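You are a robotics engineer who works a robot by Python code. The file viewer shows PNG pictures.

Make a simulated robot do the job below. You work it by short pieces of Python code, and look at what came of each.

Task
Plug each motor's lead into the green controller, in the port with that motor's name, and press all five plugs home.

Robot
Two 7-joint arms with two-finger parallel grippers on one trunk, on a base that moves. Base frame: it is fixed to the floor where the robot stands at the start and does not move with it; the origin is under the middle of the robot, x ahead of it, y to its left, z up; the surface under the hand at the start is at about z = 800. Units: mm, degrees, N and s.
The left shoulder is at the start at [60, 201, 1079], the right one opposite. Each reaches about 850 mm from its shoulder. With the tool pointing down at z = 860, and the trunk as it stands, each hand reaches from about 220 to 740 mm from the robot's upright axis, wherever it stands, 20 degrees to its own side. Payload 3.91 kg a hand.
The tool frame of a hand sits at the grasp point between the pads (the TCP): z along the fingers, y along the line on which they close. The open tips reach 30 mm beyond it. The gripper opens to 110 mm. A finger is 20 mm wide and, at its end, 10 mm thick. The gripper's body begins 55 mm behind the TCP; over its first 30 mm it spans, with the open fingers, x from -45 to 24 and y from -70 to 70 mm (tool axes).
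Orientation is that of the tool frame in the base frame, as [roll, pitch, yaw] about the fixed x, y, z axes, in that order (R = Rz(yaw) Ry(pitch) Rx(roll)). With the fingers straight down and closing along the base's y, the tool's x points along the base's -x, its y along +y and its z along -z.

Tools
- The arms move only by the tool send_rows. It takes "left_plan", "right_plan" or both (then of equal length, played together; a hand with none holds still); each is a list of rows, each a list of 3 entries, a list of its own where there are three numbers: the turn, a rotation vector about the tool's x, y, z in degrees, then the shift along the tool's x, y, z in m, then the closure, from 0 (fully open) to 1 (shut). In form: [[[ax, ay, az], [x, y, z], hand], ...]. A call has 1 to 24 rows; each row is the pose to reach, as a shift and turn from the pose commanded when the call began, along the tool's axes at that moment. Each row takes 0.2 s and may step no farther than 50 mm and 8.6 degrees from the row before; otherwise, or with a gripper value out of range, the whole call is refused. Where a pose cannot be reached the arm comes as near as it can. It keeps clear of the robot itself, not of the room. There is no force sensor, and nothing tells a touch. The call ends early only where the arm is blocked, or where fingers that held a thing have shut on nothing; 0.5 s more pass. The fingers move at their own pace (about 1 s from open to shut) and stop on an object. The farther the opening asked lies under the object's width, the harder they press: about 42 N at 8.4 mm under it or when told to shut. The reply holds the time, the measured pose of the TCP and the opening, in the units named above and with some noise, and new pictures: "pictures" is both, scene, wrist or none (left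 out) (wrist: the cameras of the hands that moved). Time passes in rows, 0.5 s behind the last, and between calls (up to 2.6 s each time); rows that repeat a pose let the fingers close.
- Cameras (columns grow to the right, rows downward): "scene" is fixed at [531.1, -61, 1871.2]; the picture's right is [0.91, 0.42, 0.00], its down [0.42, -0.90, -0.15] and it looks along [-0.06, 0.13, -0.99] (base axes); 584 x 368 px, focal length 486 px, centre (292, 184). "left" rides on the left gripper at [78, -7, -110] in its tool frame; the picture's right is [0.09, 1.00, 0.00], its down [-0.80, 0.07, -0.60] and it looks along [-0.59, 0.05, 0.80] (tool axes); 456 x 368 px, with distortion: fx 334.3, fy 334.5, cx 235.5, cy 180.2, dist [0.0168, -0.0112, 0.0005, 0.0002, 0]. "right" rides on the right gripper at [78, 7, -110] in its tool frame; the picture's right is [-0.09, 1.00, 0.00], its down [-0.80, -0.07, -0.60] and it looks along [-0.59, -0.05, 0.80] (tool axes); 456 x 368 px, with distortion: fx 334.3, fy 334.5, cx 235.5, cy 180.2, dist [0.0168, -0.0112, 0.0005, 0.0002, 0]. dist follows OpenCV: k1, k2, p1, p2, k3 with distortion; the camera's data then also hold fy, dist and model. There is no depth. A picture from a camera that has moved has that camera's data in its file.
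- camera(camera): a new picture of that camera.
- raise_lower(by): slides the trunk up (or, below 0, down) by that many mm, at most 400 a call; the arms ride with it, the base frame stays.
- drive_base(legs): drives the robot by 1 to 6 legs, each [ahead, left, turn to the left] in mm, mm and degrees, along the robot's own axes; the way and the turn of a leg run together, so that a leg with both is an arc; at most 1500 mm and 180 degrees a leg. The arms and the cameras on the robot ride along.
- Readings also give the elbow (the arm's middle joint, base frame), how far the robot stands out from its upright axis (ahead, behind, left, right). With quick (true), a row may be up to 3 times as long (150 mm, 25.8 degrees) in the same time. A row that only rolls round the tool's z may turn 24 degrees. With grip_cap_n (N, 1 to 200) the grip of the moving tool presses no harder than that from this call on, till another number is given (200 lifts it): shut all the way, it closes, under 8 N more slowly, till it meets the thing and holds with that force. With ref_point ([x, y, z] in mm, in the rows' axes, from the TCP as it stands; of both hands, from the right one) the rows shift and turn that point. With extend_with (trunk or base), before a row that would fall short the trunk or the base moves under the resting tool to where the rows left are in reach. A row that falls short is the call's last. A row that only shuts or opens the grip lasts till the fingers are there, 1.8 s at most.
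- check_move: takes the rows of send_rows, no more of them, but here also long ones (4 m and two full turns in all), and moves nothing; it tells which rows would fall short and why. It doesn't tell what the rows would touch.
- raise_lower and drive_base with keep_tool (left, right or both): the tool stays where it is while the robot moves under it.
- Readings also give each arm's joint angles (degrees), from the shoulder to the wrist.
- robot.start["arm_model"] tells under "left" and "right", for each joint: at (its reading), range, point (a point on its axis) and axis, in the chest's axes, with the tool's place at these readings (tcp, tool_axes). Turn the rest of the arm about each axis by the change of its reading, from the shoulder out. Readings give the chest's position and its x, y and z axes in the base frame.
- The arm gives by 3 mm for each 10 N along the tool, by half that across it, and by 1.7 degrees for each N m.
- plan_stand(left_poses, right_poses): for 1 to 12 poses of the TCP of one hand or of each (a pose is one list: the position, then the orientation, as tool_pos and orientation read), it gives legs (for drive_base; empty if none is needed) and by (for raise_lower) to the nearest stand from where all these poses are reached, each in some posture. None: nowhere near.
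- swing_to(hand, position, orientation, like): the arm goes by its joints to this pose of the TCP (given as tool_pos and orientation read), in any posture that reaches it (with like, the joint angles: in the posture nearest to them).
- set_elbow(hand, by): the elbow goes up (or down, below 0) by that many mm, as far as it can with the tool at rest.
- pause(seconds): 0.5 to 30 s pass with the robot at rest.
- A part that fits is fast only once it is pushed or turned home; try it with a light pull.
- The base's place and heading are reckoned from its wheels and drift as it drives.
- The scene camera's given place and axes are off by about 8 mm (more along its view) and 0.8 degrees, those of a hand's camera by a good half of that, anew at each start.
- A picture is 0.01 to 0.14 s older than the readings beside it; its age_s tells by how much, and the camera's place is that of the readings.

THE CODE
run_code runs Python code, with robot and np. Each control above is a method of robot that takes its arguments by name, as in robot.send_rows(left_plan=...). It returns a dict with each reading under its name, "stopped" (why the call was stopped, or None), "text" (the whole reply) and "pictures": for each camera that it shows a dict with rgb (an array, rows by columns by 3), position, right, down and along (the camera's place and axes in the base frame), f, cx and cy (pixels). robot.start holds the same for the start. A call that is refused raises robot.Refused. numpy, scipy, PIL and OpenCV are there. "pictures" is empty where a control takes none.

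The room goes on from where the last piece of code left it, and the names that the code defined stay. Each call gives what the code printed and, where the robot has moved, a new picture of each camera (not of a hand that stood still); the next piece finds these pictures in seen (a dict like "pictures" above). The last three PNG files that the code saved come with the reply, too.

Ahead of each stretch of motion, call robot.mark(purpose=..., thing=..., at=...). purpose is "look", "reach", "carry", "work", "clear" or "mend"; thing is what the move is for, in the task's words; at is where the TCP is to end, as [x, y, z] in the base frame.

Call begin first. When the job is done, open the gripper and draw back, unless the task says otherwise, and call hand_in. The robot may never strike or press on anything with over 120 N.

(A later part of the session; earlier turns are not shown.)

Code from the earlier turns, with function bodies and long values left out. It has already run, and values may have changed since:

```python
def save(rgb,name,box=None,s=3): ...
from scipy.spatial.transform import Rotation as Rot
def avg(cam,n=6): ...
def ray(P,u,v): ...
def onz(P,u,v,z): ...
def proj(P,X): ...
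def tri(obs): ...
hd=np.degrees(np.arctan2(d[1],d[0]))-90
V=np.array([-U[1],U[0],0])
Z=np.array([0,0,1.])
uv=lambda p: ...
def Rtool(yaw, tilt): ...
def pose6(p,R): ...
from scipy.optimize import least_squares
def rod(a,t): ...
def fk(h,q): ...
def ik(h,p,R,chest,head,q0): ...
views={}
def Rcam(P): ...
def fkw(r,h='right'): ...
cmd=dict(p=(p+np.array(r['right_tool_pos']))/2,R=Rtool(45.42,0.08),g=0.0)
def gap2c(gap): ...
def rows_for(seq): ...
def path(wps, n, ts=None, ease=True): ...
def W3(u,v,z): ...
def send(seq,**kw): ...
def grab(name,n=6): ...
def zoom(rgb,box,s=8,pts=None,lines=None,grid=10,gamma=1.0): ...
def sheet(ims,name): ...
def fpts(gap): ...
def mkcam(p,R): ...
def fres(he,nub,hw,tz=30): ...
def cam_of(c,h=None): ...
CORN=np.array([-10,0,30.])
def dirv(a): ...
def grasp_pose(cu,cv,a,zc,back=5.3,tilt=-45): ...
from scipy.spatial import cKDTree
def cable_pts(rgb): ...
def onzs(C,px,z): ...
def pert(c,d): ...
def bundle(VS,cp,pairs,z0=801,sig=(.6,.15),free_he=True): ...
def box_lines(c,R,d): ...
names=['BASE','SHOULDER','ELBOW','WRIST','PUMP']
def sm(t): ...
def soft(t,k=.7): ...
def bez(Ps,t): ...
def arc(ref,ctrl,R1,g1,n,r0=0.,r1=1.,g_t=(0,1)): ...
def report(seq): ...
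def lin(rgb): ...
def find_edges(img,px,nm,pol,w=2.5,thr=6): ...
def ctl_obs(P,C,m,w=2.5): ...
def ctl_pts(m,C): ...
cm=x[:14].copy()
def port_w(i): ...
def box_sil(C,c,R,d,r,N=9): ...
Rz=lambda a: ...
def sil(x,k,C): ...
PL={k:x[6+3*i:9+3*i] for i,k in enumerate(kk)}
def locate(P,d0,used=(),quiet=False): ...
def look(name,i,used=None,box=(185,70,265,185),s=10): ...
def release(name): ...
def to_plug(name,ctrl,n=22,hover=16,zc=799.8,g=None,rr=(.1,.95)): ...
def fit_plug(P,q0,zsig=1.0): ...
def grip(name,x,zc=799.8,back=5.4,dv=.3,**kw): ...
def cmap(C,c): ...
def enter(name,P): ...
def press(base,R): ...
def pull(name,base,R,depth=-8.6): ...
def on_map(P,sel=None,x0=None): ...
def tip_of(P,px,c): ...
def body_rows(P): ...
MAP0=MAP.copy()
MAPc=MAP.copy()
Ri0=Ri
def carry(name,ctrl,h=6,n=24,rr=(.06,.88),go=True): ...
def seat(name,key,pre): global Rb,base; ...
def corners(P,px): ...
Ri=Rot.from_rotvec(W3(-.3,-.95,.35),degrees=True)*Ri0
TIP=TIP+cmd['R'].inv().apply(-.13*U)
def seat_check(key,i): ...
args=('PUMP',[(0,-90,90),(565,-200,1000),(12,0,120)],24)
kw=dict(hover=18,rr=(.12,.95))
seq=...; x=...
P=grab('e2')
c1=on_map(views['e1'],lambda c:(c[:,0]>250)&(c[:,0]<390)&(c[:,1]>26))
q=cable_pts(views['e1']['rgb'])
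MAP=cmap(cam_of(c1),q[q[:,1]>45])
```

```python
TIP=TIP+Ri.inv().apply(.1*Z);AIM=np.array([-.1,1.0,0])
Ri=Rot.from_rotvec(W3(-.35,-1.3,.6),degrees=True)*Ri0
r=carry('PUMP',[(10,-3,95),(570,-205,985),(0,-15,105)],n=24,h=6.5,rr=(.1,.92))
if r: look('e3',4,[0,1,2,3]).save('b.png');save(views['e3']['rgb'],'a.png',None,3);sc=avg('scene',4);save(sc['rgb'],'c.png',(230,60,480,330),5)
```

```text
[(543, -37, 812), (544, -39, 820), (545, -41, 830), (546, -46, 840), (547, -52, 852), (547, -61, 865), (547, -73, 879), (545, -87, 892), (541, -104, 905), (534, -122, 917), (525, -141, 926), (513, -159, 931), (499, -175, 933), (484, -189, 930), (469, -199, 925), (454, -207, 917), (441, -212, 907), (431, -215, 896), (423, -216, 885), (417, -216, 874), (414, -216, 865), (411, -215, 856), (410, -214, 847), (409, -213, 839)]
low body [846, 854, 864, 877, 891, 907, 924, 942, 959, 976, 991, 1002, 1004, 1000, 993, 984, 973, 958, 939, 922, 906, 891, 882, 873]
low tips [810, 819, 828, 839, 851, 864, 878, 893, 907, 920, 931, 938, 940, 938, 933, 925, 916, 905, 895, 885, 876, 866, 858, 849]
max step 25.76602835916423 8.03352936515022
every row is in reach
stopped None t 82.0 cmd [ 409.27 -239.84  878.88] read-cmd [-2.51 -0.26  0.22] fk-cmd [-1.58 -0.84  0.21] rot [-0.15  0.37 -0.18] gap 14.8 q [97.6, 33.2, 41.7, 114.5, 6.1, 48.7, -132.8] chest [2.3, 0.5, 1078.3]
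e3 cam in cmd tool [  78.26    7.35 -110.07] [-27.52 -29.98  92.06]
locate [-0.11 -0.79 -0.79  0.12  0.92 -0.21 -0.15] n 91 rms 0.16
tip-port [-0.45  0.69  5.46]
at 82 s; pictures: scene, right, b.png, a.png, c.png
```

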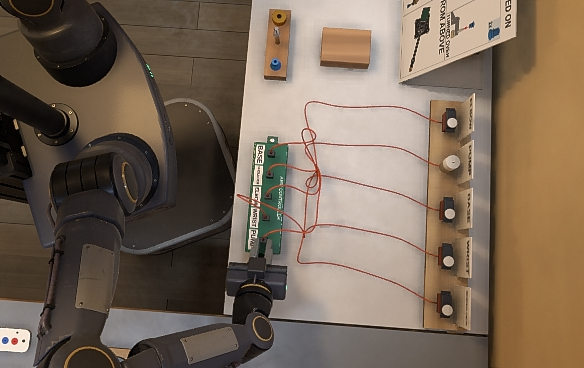

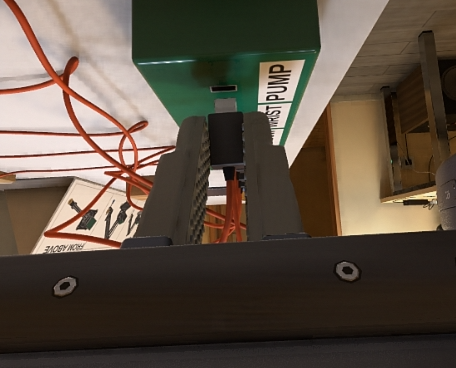

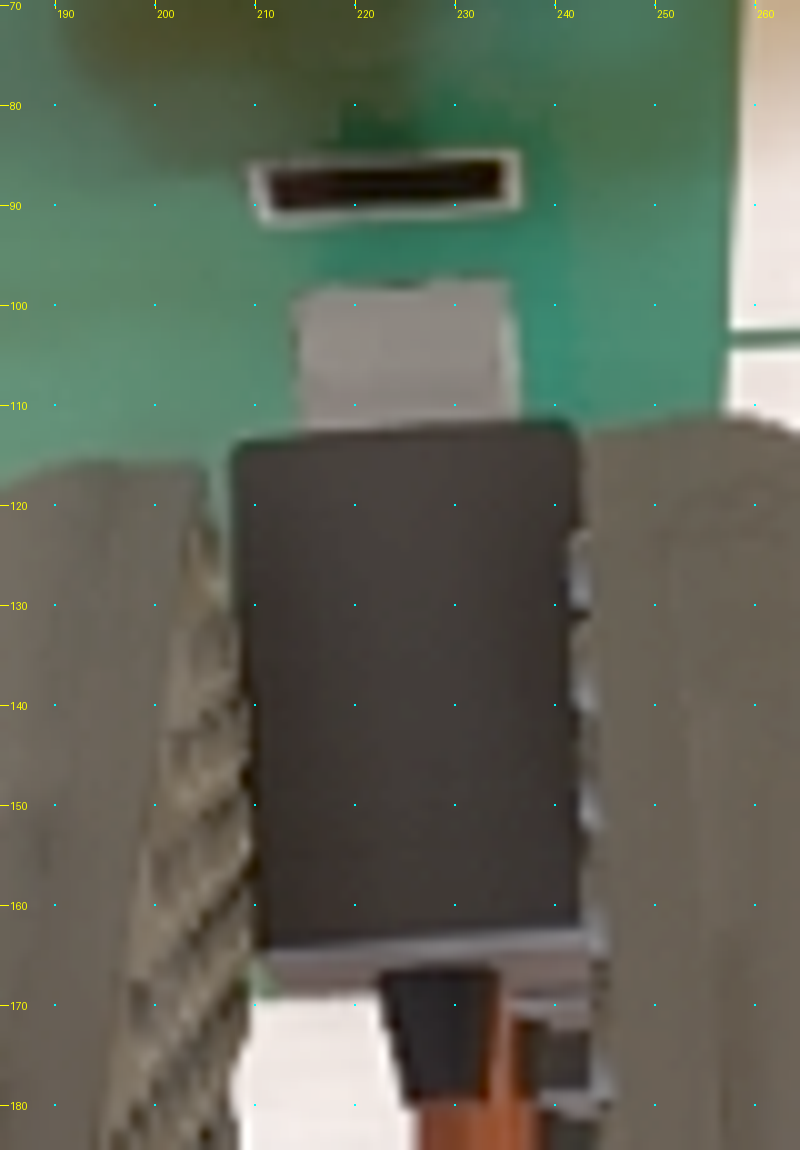

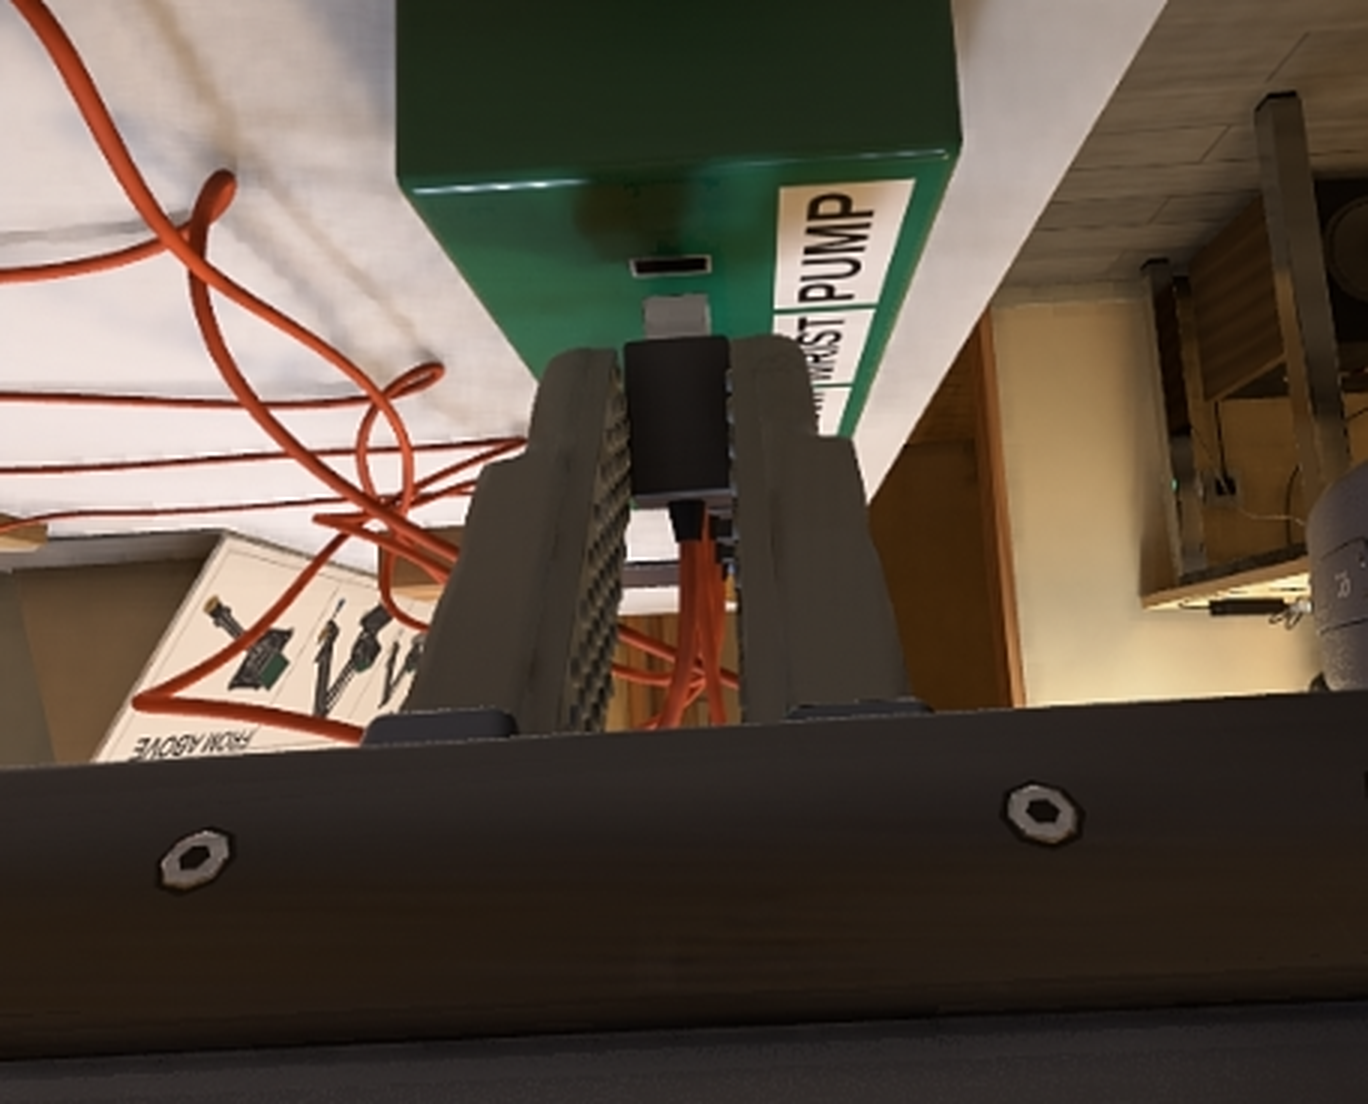

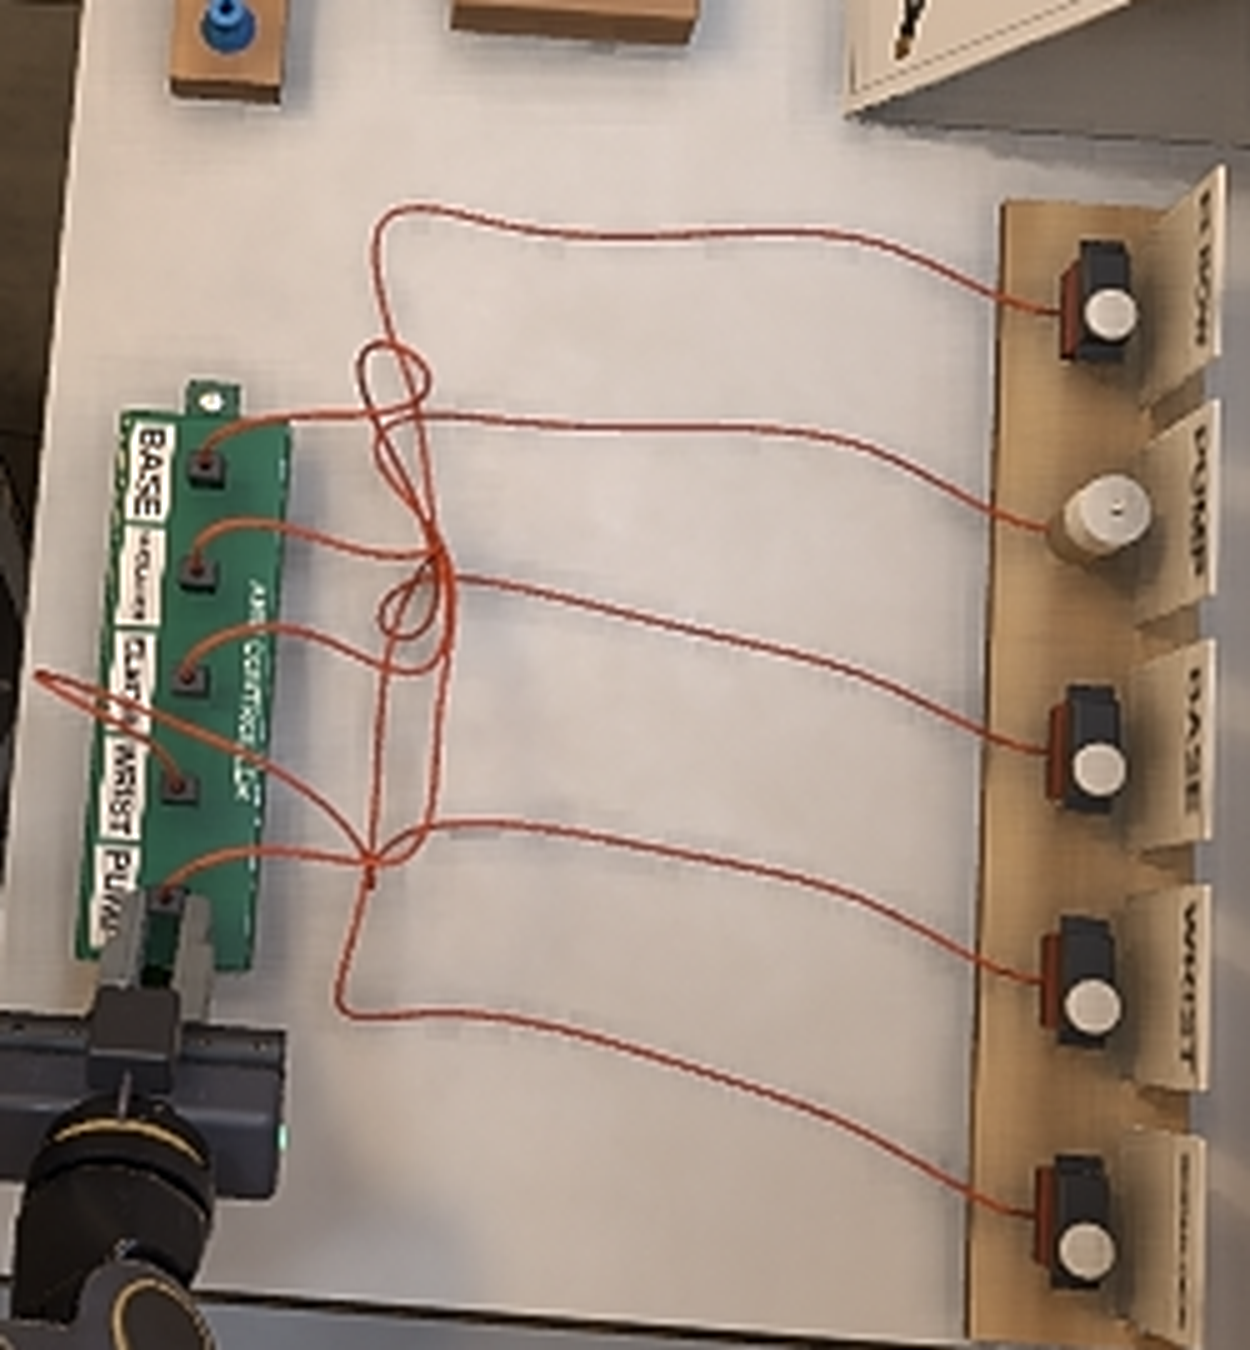

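```python
views['e3']['d'][3:]=[0,.25,-.15];DF=np.array([-.1,-.9,-.6,.2,.9,-.25])
base,Rb=enter('PUMP',views['e3']);ims=[look('e4',4,s=7)]
if views['e4']['e'][2]<-1.8:
    press(base,Rb);ims.append(look('e5',4,s=7));seat_check('e5',4)
    if views['e5']['e'][2]<-8.0:
        pull('PUMP',base,Rb,-8.4);ims.append(look('e6',4,s=7));seat_check('e6',4)
sheet(ims,'b.png')
```

```text
stopped None t 83.5 cmd [ 409.62 -239.18  868.42] read-cmd [-1.34 -0.86  2.48] fk-cmd [-1.18 -0.08  2.27] rot [ 0.05  0.38 -0.08] gap 14.8 q [96.9, 35.0, 41.0, 114.0, 5.4, 47.9, -132.9] chest [2.0, 0.6, 1078.4]
e4 cam in cmd tool [  77.43    6.98 -111.29] [-27.77 -30.18  91.91]
locate [ 0.1   7.06  1.23  0.22  0.71 -0.14 -0.16] n 59 rms 0.22
tip-port [ 0.23  9.27 -2.94]
stopped None t 84.9 cmd [ 409.62 -238.28  858.82] read-cmd [-1.22 -2.87  5.88] fk-cmd [-2.5  -1.45  6.57] rot [ 0.55  0.53 -0.04] gap 14.8 q [96.6, 36.3, 40.4, 113.4, 5.0, 47.6, -133.0] chest [0.0, 0.5, 1079.3]
e5 cam in cmd tool [  76.87    6.61 -114.38] [-28.06 -30.48  91.86]
locate [-0.02 -1.83  5.11  0.57  0.82 -0.21 -0.15] n 52 rms 0.1
tip-port [ 0.06  1.52 -8.5 ]
e5 112.14 163.43 [-0.2  22.98]
stopped None t 85.8 cmd [ 409.62 -239.73  866.32] read-cmd [-1.17 -1.01 -1.12] fk-cmd [-1.65  0.08 -1.1 ] rot [-0.35  0.44 -0.11] gap 14.8 q [96.5, 35.4, 40.5, 114.1, 4.9, 47.0, -132.7] chest [2.1, 0.3, 1077.6]
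e6 cam in cmd tool [  76.79    7.6  -108.56] [-27.44 -29.8   92.02]
locate [-0.03  7.94 -1.97 -0.1   0.76 -0.27 -0.14] n 54 rms 0.13
tip-port [ 0.12  9.38 -8.38]
e6 112.06 163.4 [ 2.9  24.85]
at 86 s; pictures: scene, right, b.png
```

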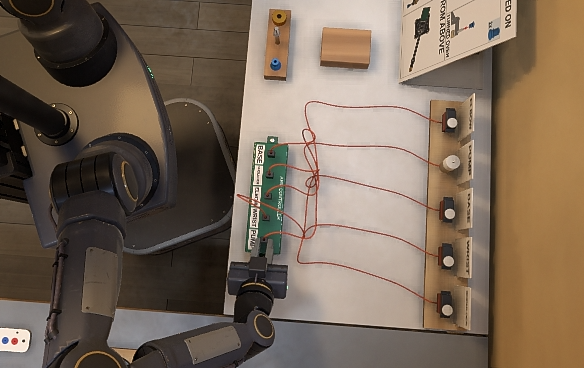

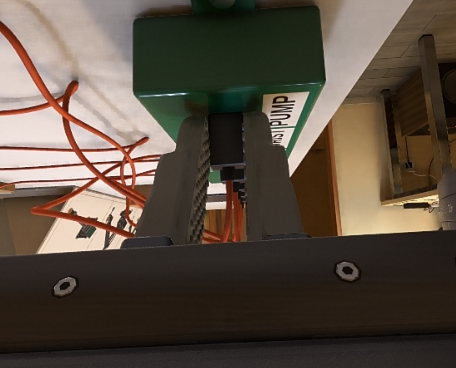

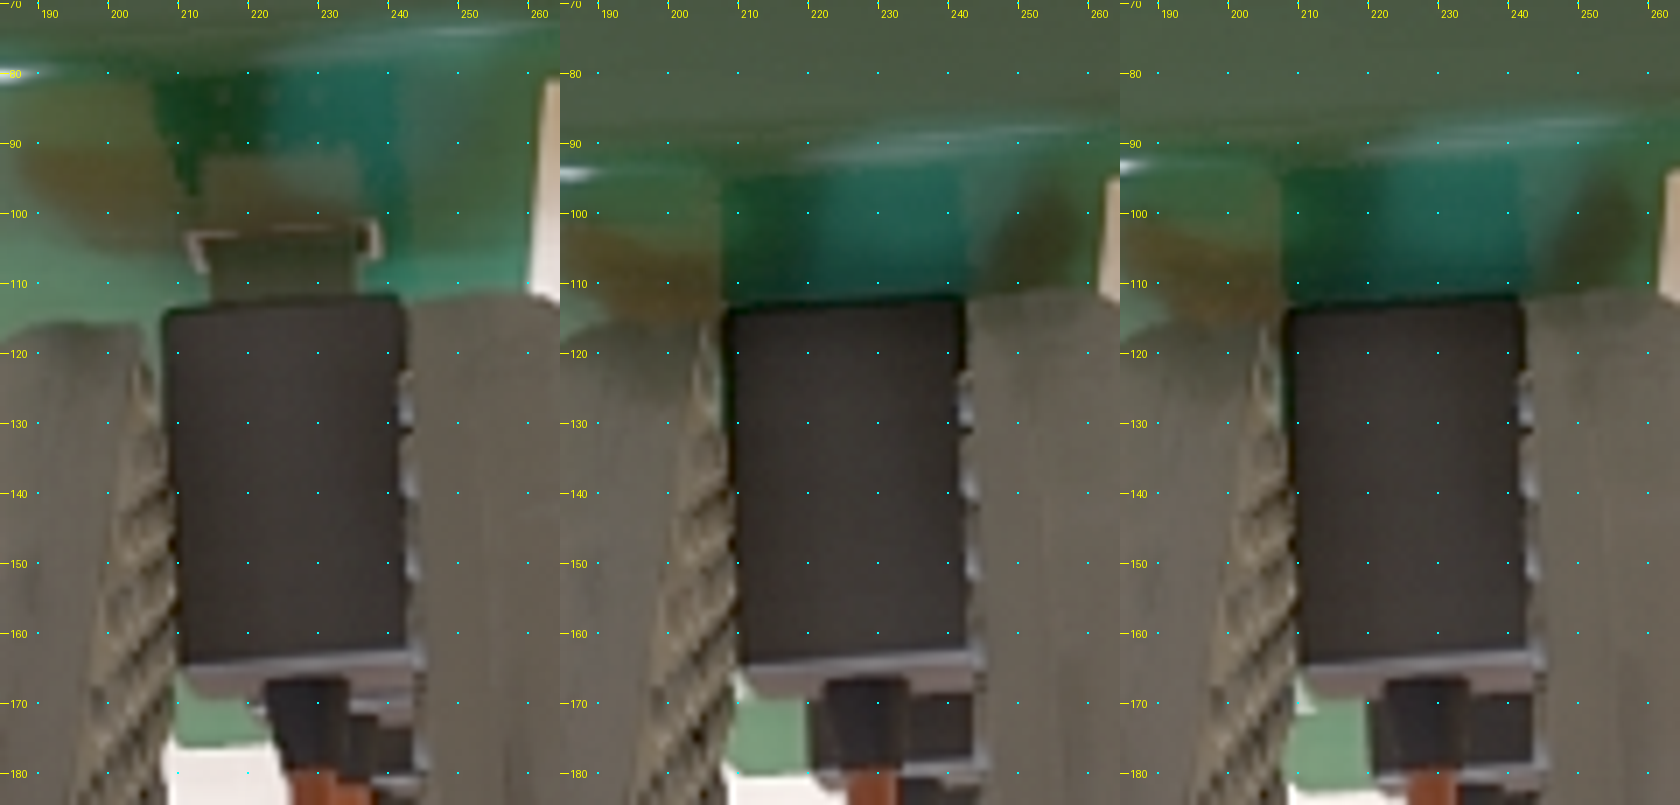

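```python
release('PUMP')
c0=cmd['p']+cmd['R'].apply(CORN)
seq=arc(CORN,[c0+W3(0,-65,55),W3(375,-305,930),W3(355,-300,975)],Rtool(hd+75,15),0.,14,.15,1.,g_t=(.3,.9))
if report(seq):
    robot.mark(purpose='clear',thing="draw back from the controller",at=list(seq[-1][0]))
    r=send(seq);P=grab('f1',8);save(P['rgb'],'a.png',None,3);sc=avg('scene',6);save(sc['rgb'],'c.png',(220,0,540,368),4)
    q=proj(cam_of(cmd),np.array([port_w(i) for i in range(5)]));print(q)
    zoom(P['rgb'],(int(q[:,0].min())-45,max(0,int(q[:,1].min())-25),int(q[:,0].max())+55,int(q[:,1].max())+40),7,gamma=.7,grid=0).save('b.png')
```

```text
stopped None t 86.8 cmd [ 409.62 -239.73  865.32] read-cmd [-1.57 -0.65  0.68] fk-cmd [-1.97 -1.29  0.55] rot [ 0.16  0.1  -0.06] gap 27.5 q [97.1, 35.7, 40.8, 113.9, 5.1, 47.3, -133.4] chest [1.8, 0.2, 1078.0]
low body [866, 873, 885, 901, 918, 937, 957, 977, 997, 1012, 1024, 1033, 1041, 1048]
low tips [842, 849, 857, 868, 880, 892, 905, 918, 930, 940, 950, 957, 964, 969]
max step 18.11596519129487 3.6134286294742566
every row is in reach
stopped None t 90.1 cmd [ 350.49 -316.83 1001.39] read-cmd [-1.32  0.01  0.51] fk-cmd [-3.65 -0.46  2.03] rot [-0.1   0.03 -0.06] gap 110.0 q [110.9, -11.9, 38.2, 122.9, 16.6, 56.5, -132.7] chest [-0.1, 0.0, 1079.8]
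f1 cam in cmd tool [  77.53    7.02 -109.3 ] [-27.47 -30.15  91.65]
[[257.02 212.5 ]
 [246.91 194.04]
 [235.01 172.33]
 [220.8  146.38]
 [203.51 114.82]]
at 90 s; pictures: scene, right, a.png, c.png, b.png
```

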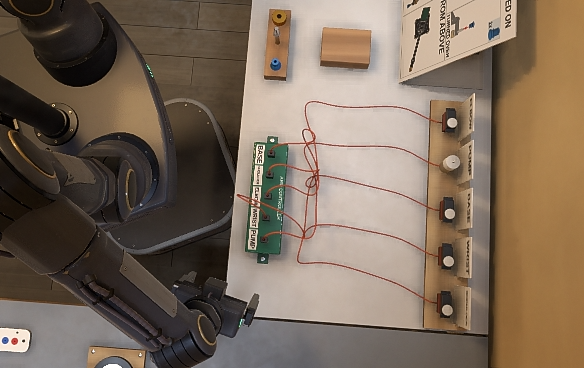

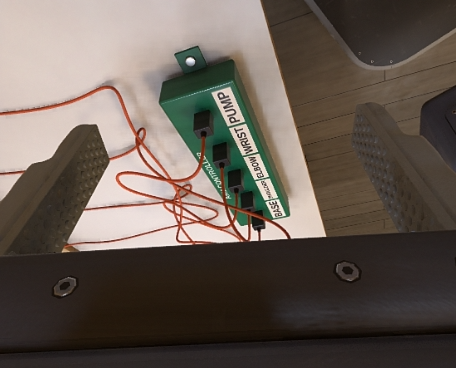

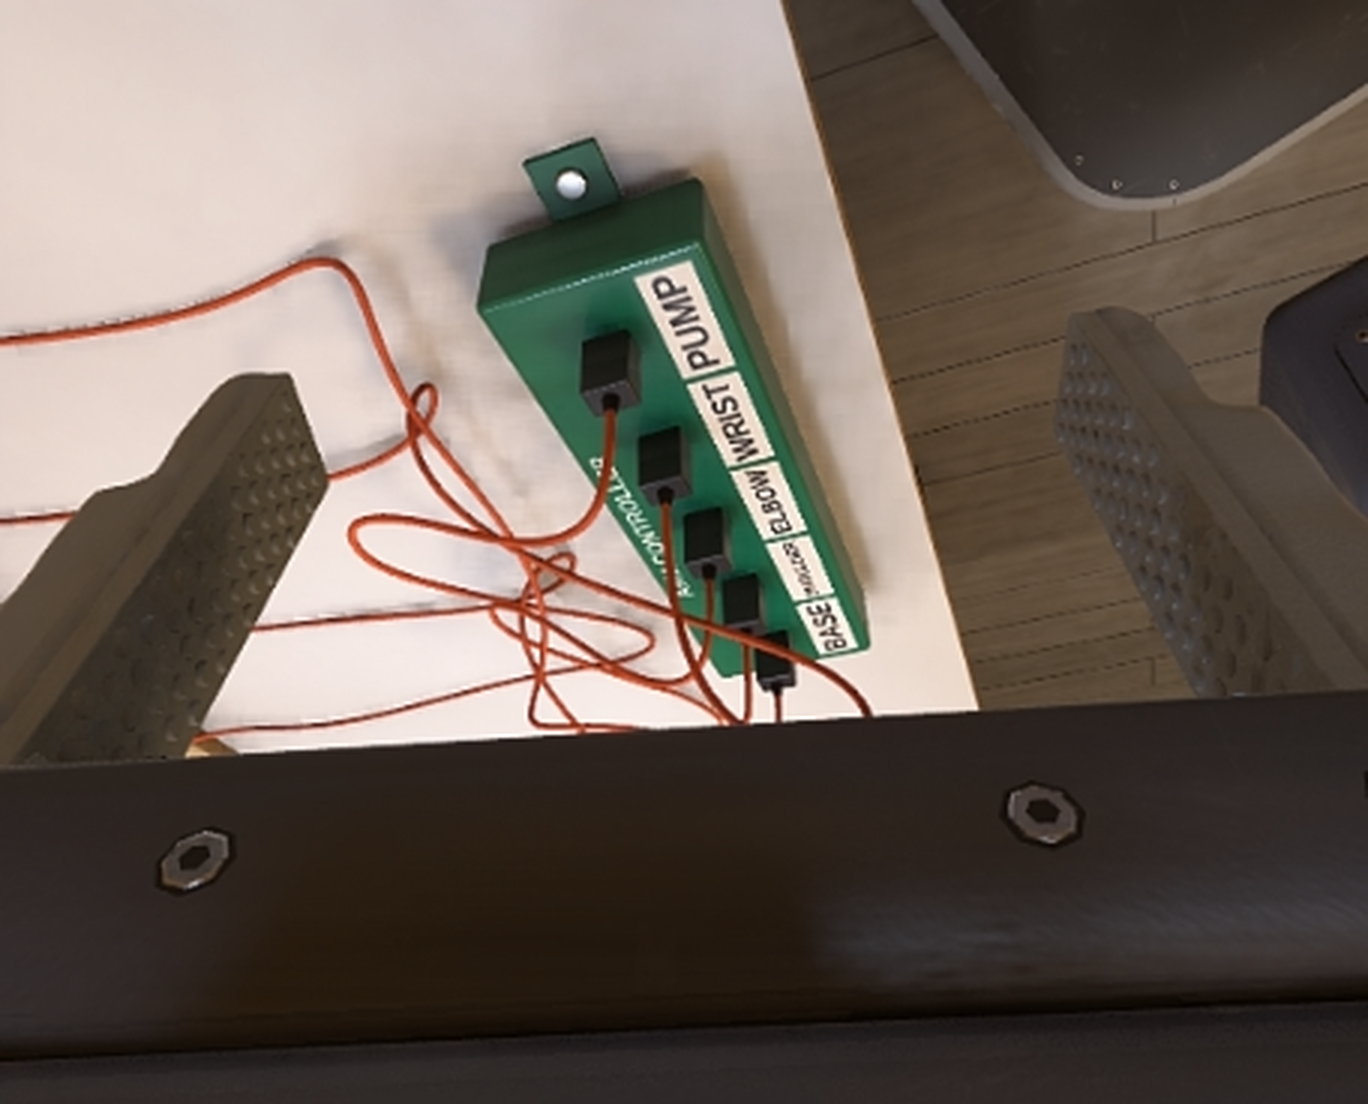

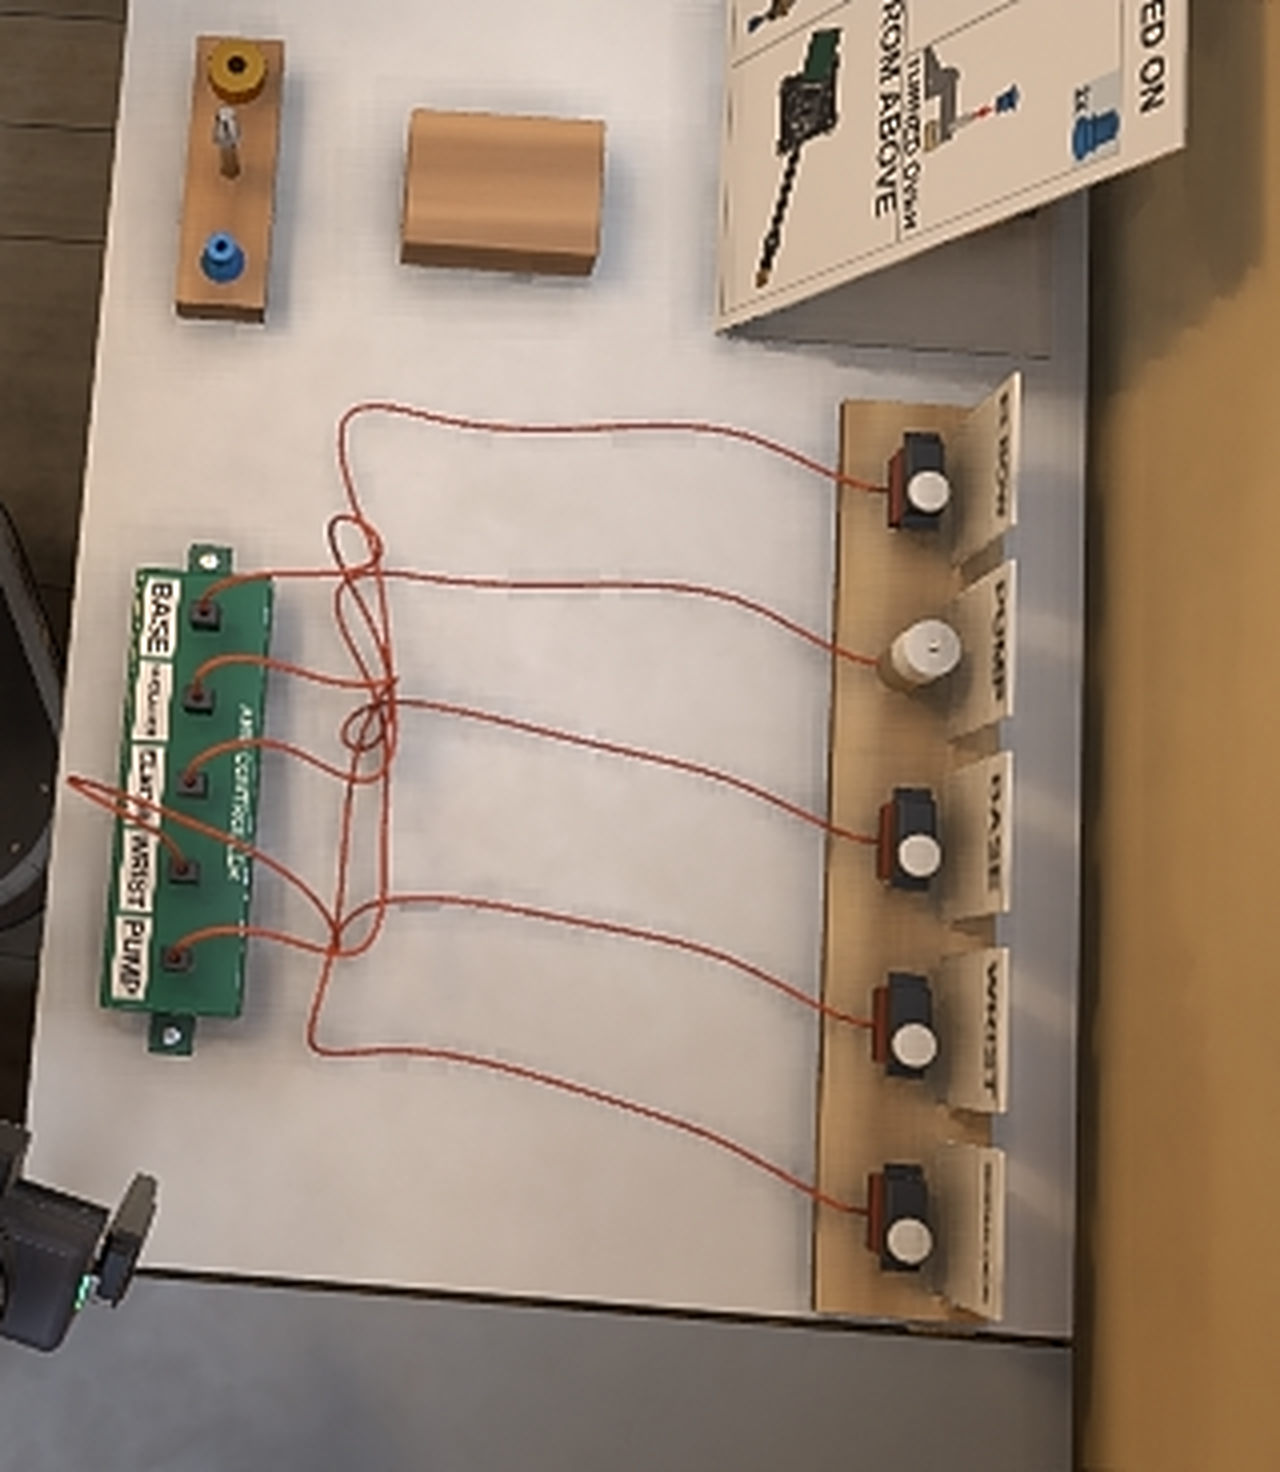

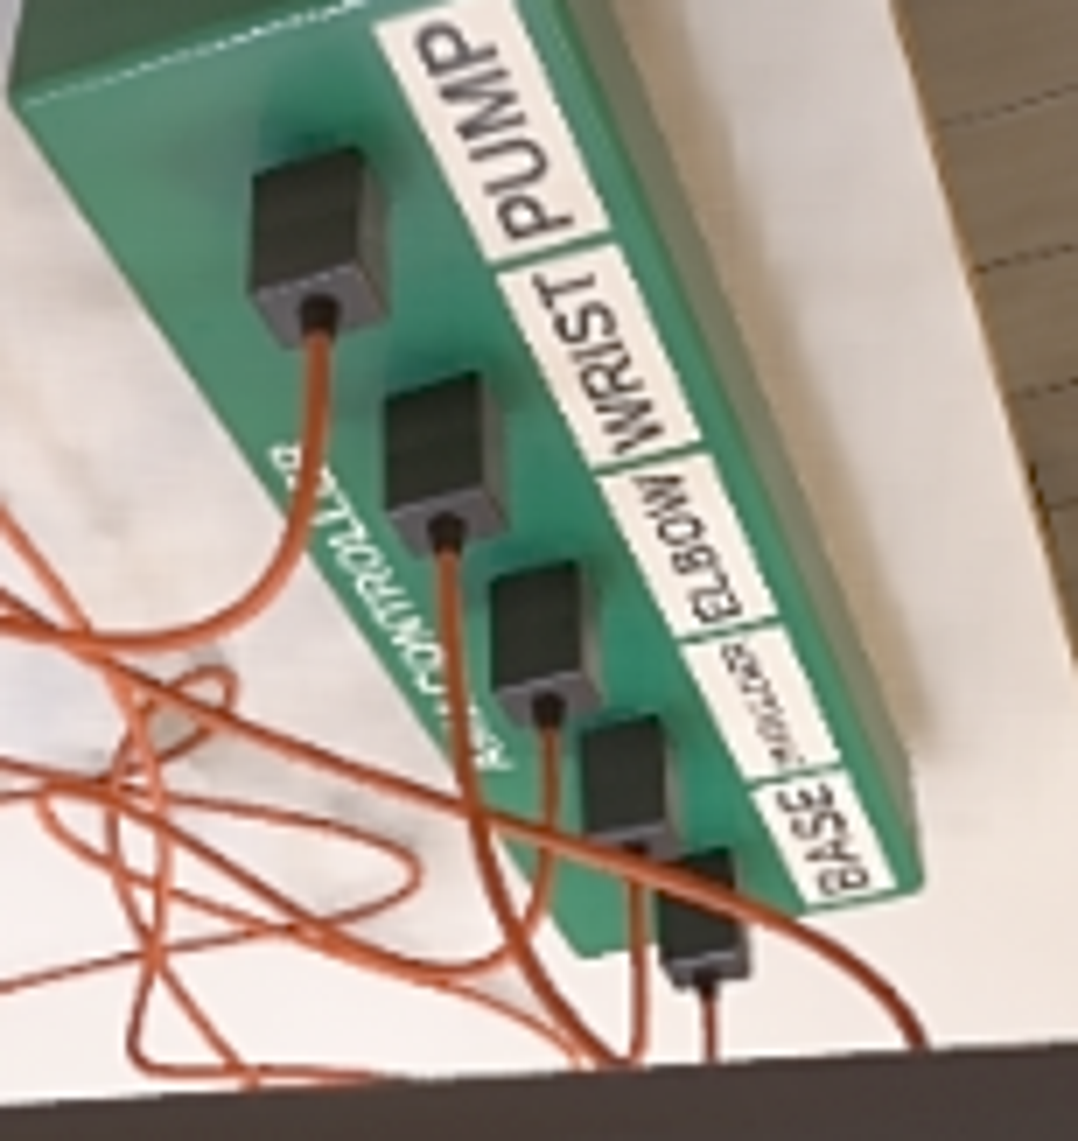

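```python
P=views['f1'];x=np.r_[DF,-.13];x[:3]=0
for w in(3,3,2,1.3):
    e,n,k,tag=ctl_obs(P,cam_of(pert(P['cmd'],x[:6])),cm,w);k&=tag<10
    def f(x):
        p,_,pol,*_=ctl_pts(cm,cam_of(pert(P['cmd'],x[:6])));return np.r_[(((p-e)*n).sum(1)+pol*x[6])[k]/.25,(x[:6]-DF)/[3,3,3,.4,.4,.4],(x[6]+.13)/.05]
    s=least_squares(f,x,loss='soft_l1');x=s.x
print(x,k.sum(),np.std(s.fun)*.25);C=cam_of(pert(P['cmd'],x[:6]));img=lin(P['rgb'])[...,1];L=[]
for i,nm in enumerate(names):
    sl=lambda h:box_sil(C,port_w(i)+(12+h)*Z,Rz(cm[3]),np.array([16,12,24.]),1.2,12);h=0
    for w in(2.5,1.3):
        p,n,vis=sl(h);e,ok=find_edges(img,p,n,np.ones(len(p)),w,5);ok&=vis
        h=least_squares(lambda t:((sl(t[0])[0]-e)*n).sum(1)[ok]/.25,[h+.01],loss='soft_l1').x[0]
    print(nm,'gap under body',round(h,2),ok.sum());L+=[(proj(C,a)[0],proj(C,b)[0]) for a,b in box_lines(port_w(i)+12*Z,Rz(cm[3]),np.array([16,12,24.]))]
zoom(P['rgb'],(175,95,290,245),8,lines=L,gamma=.7,grid=0).save('a.png')
```

```text
[ 0.66  1.08 -2.51  0.31  0.   -0.06  0.04] 306 0.2274993488327307
BASE gap under body -0.16 39
SHOULDER gap under body 0.04 32
ELBOW gap under body 0.2 39
WRIST gap under body 0.35 55
PUMP gap under body 0.73 56
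at 90 s; pictures: a.png
```

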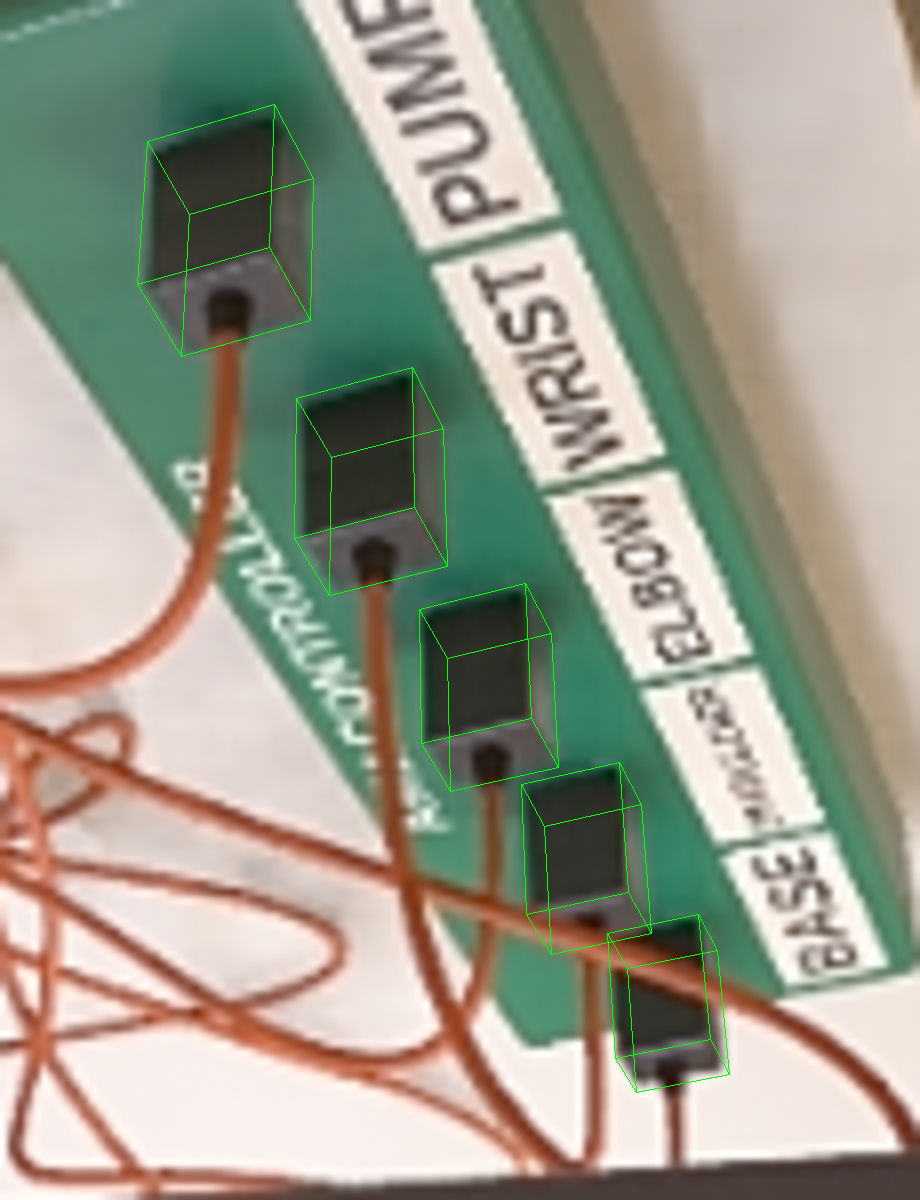

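Request:
hand_in()

```text
Handed in.
```

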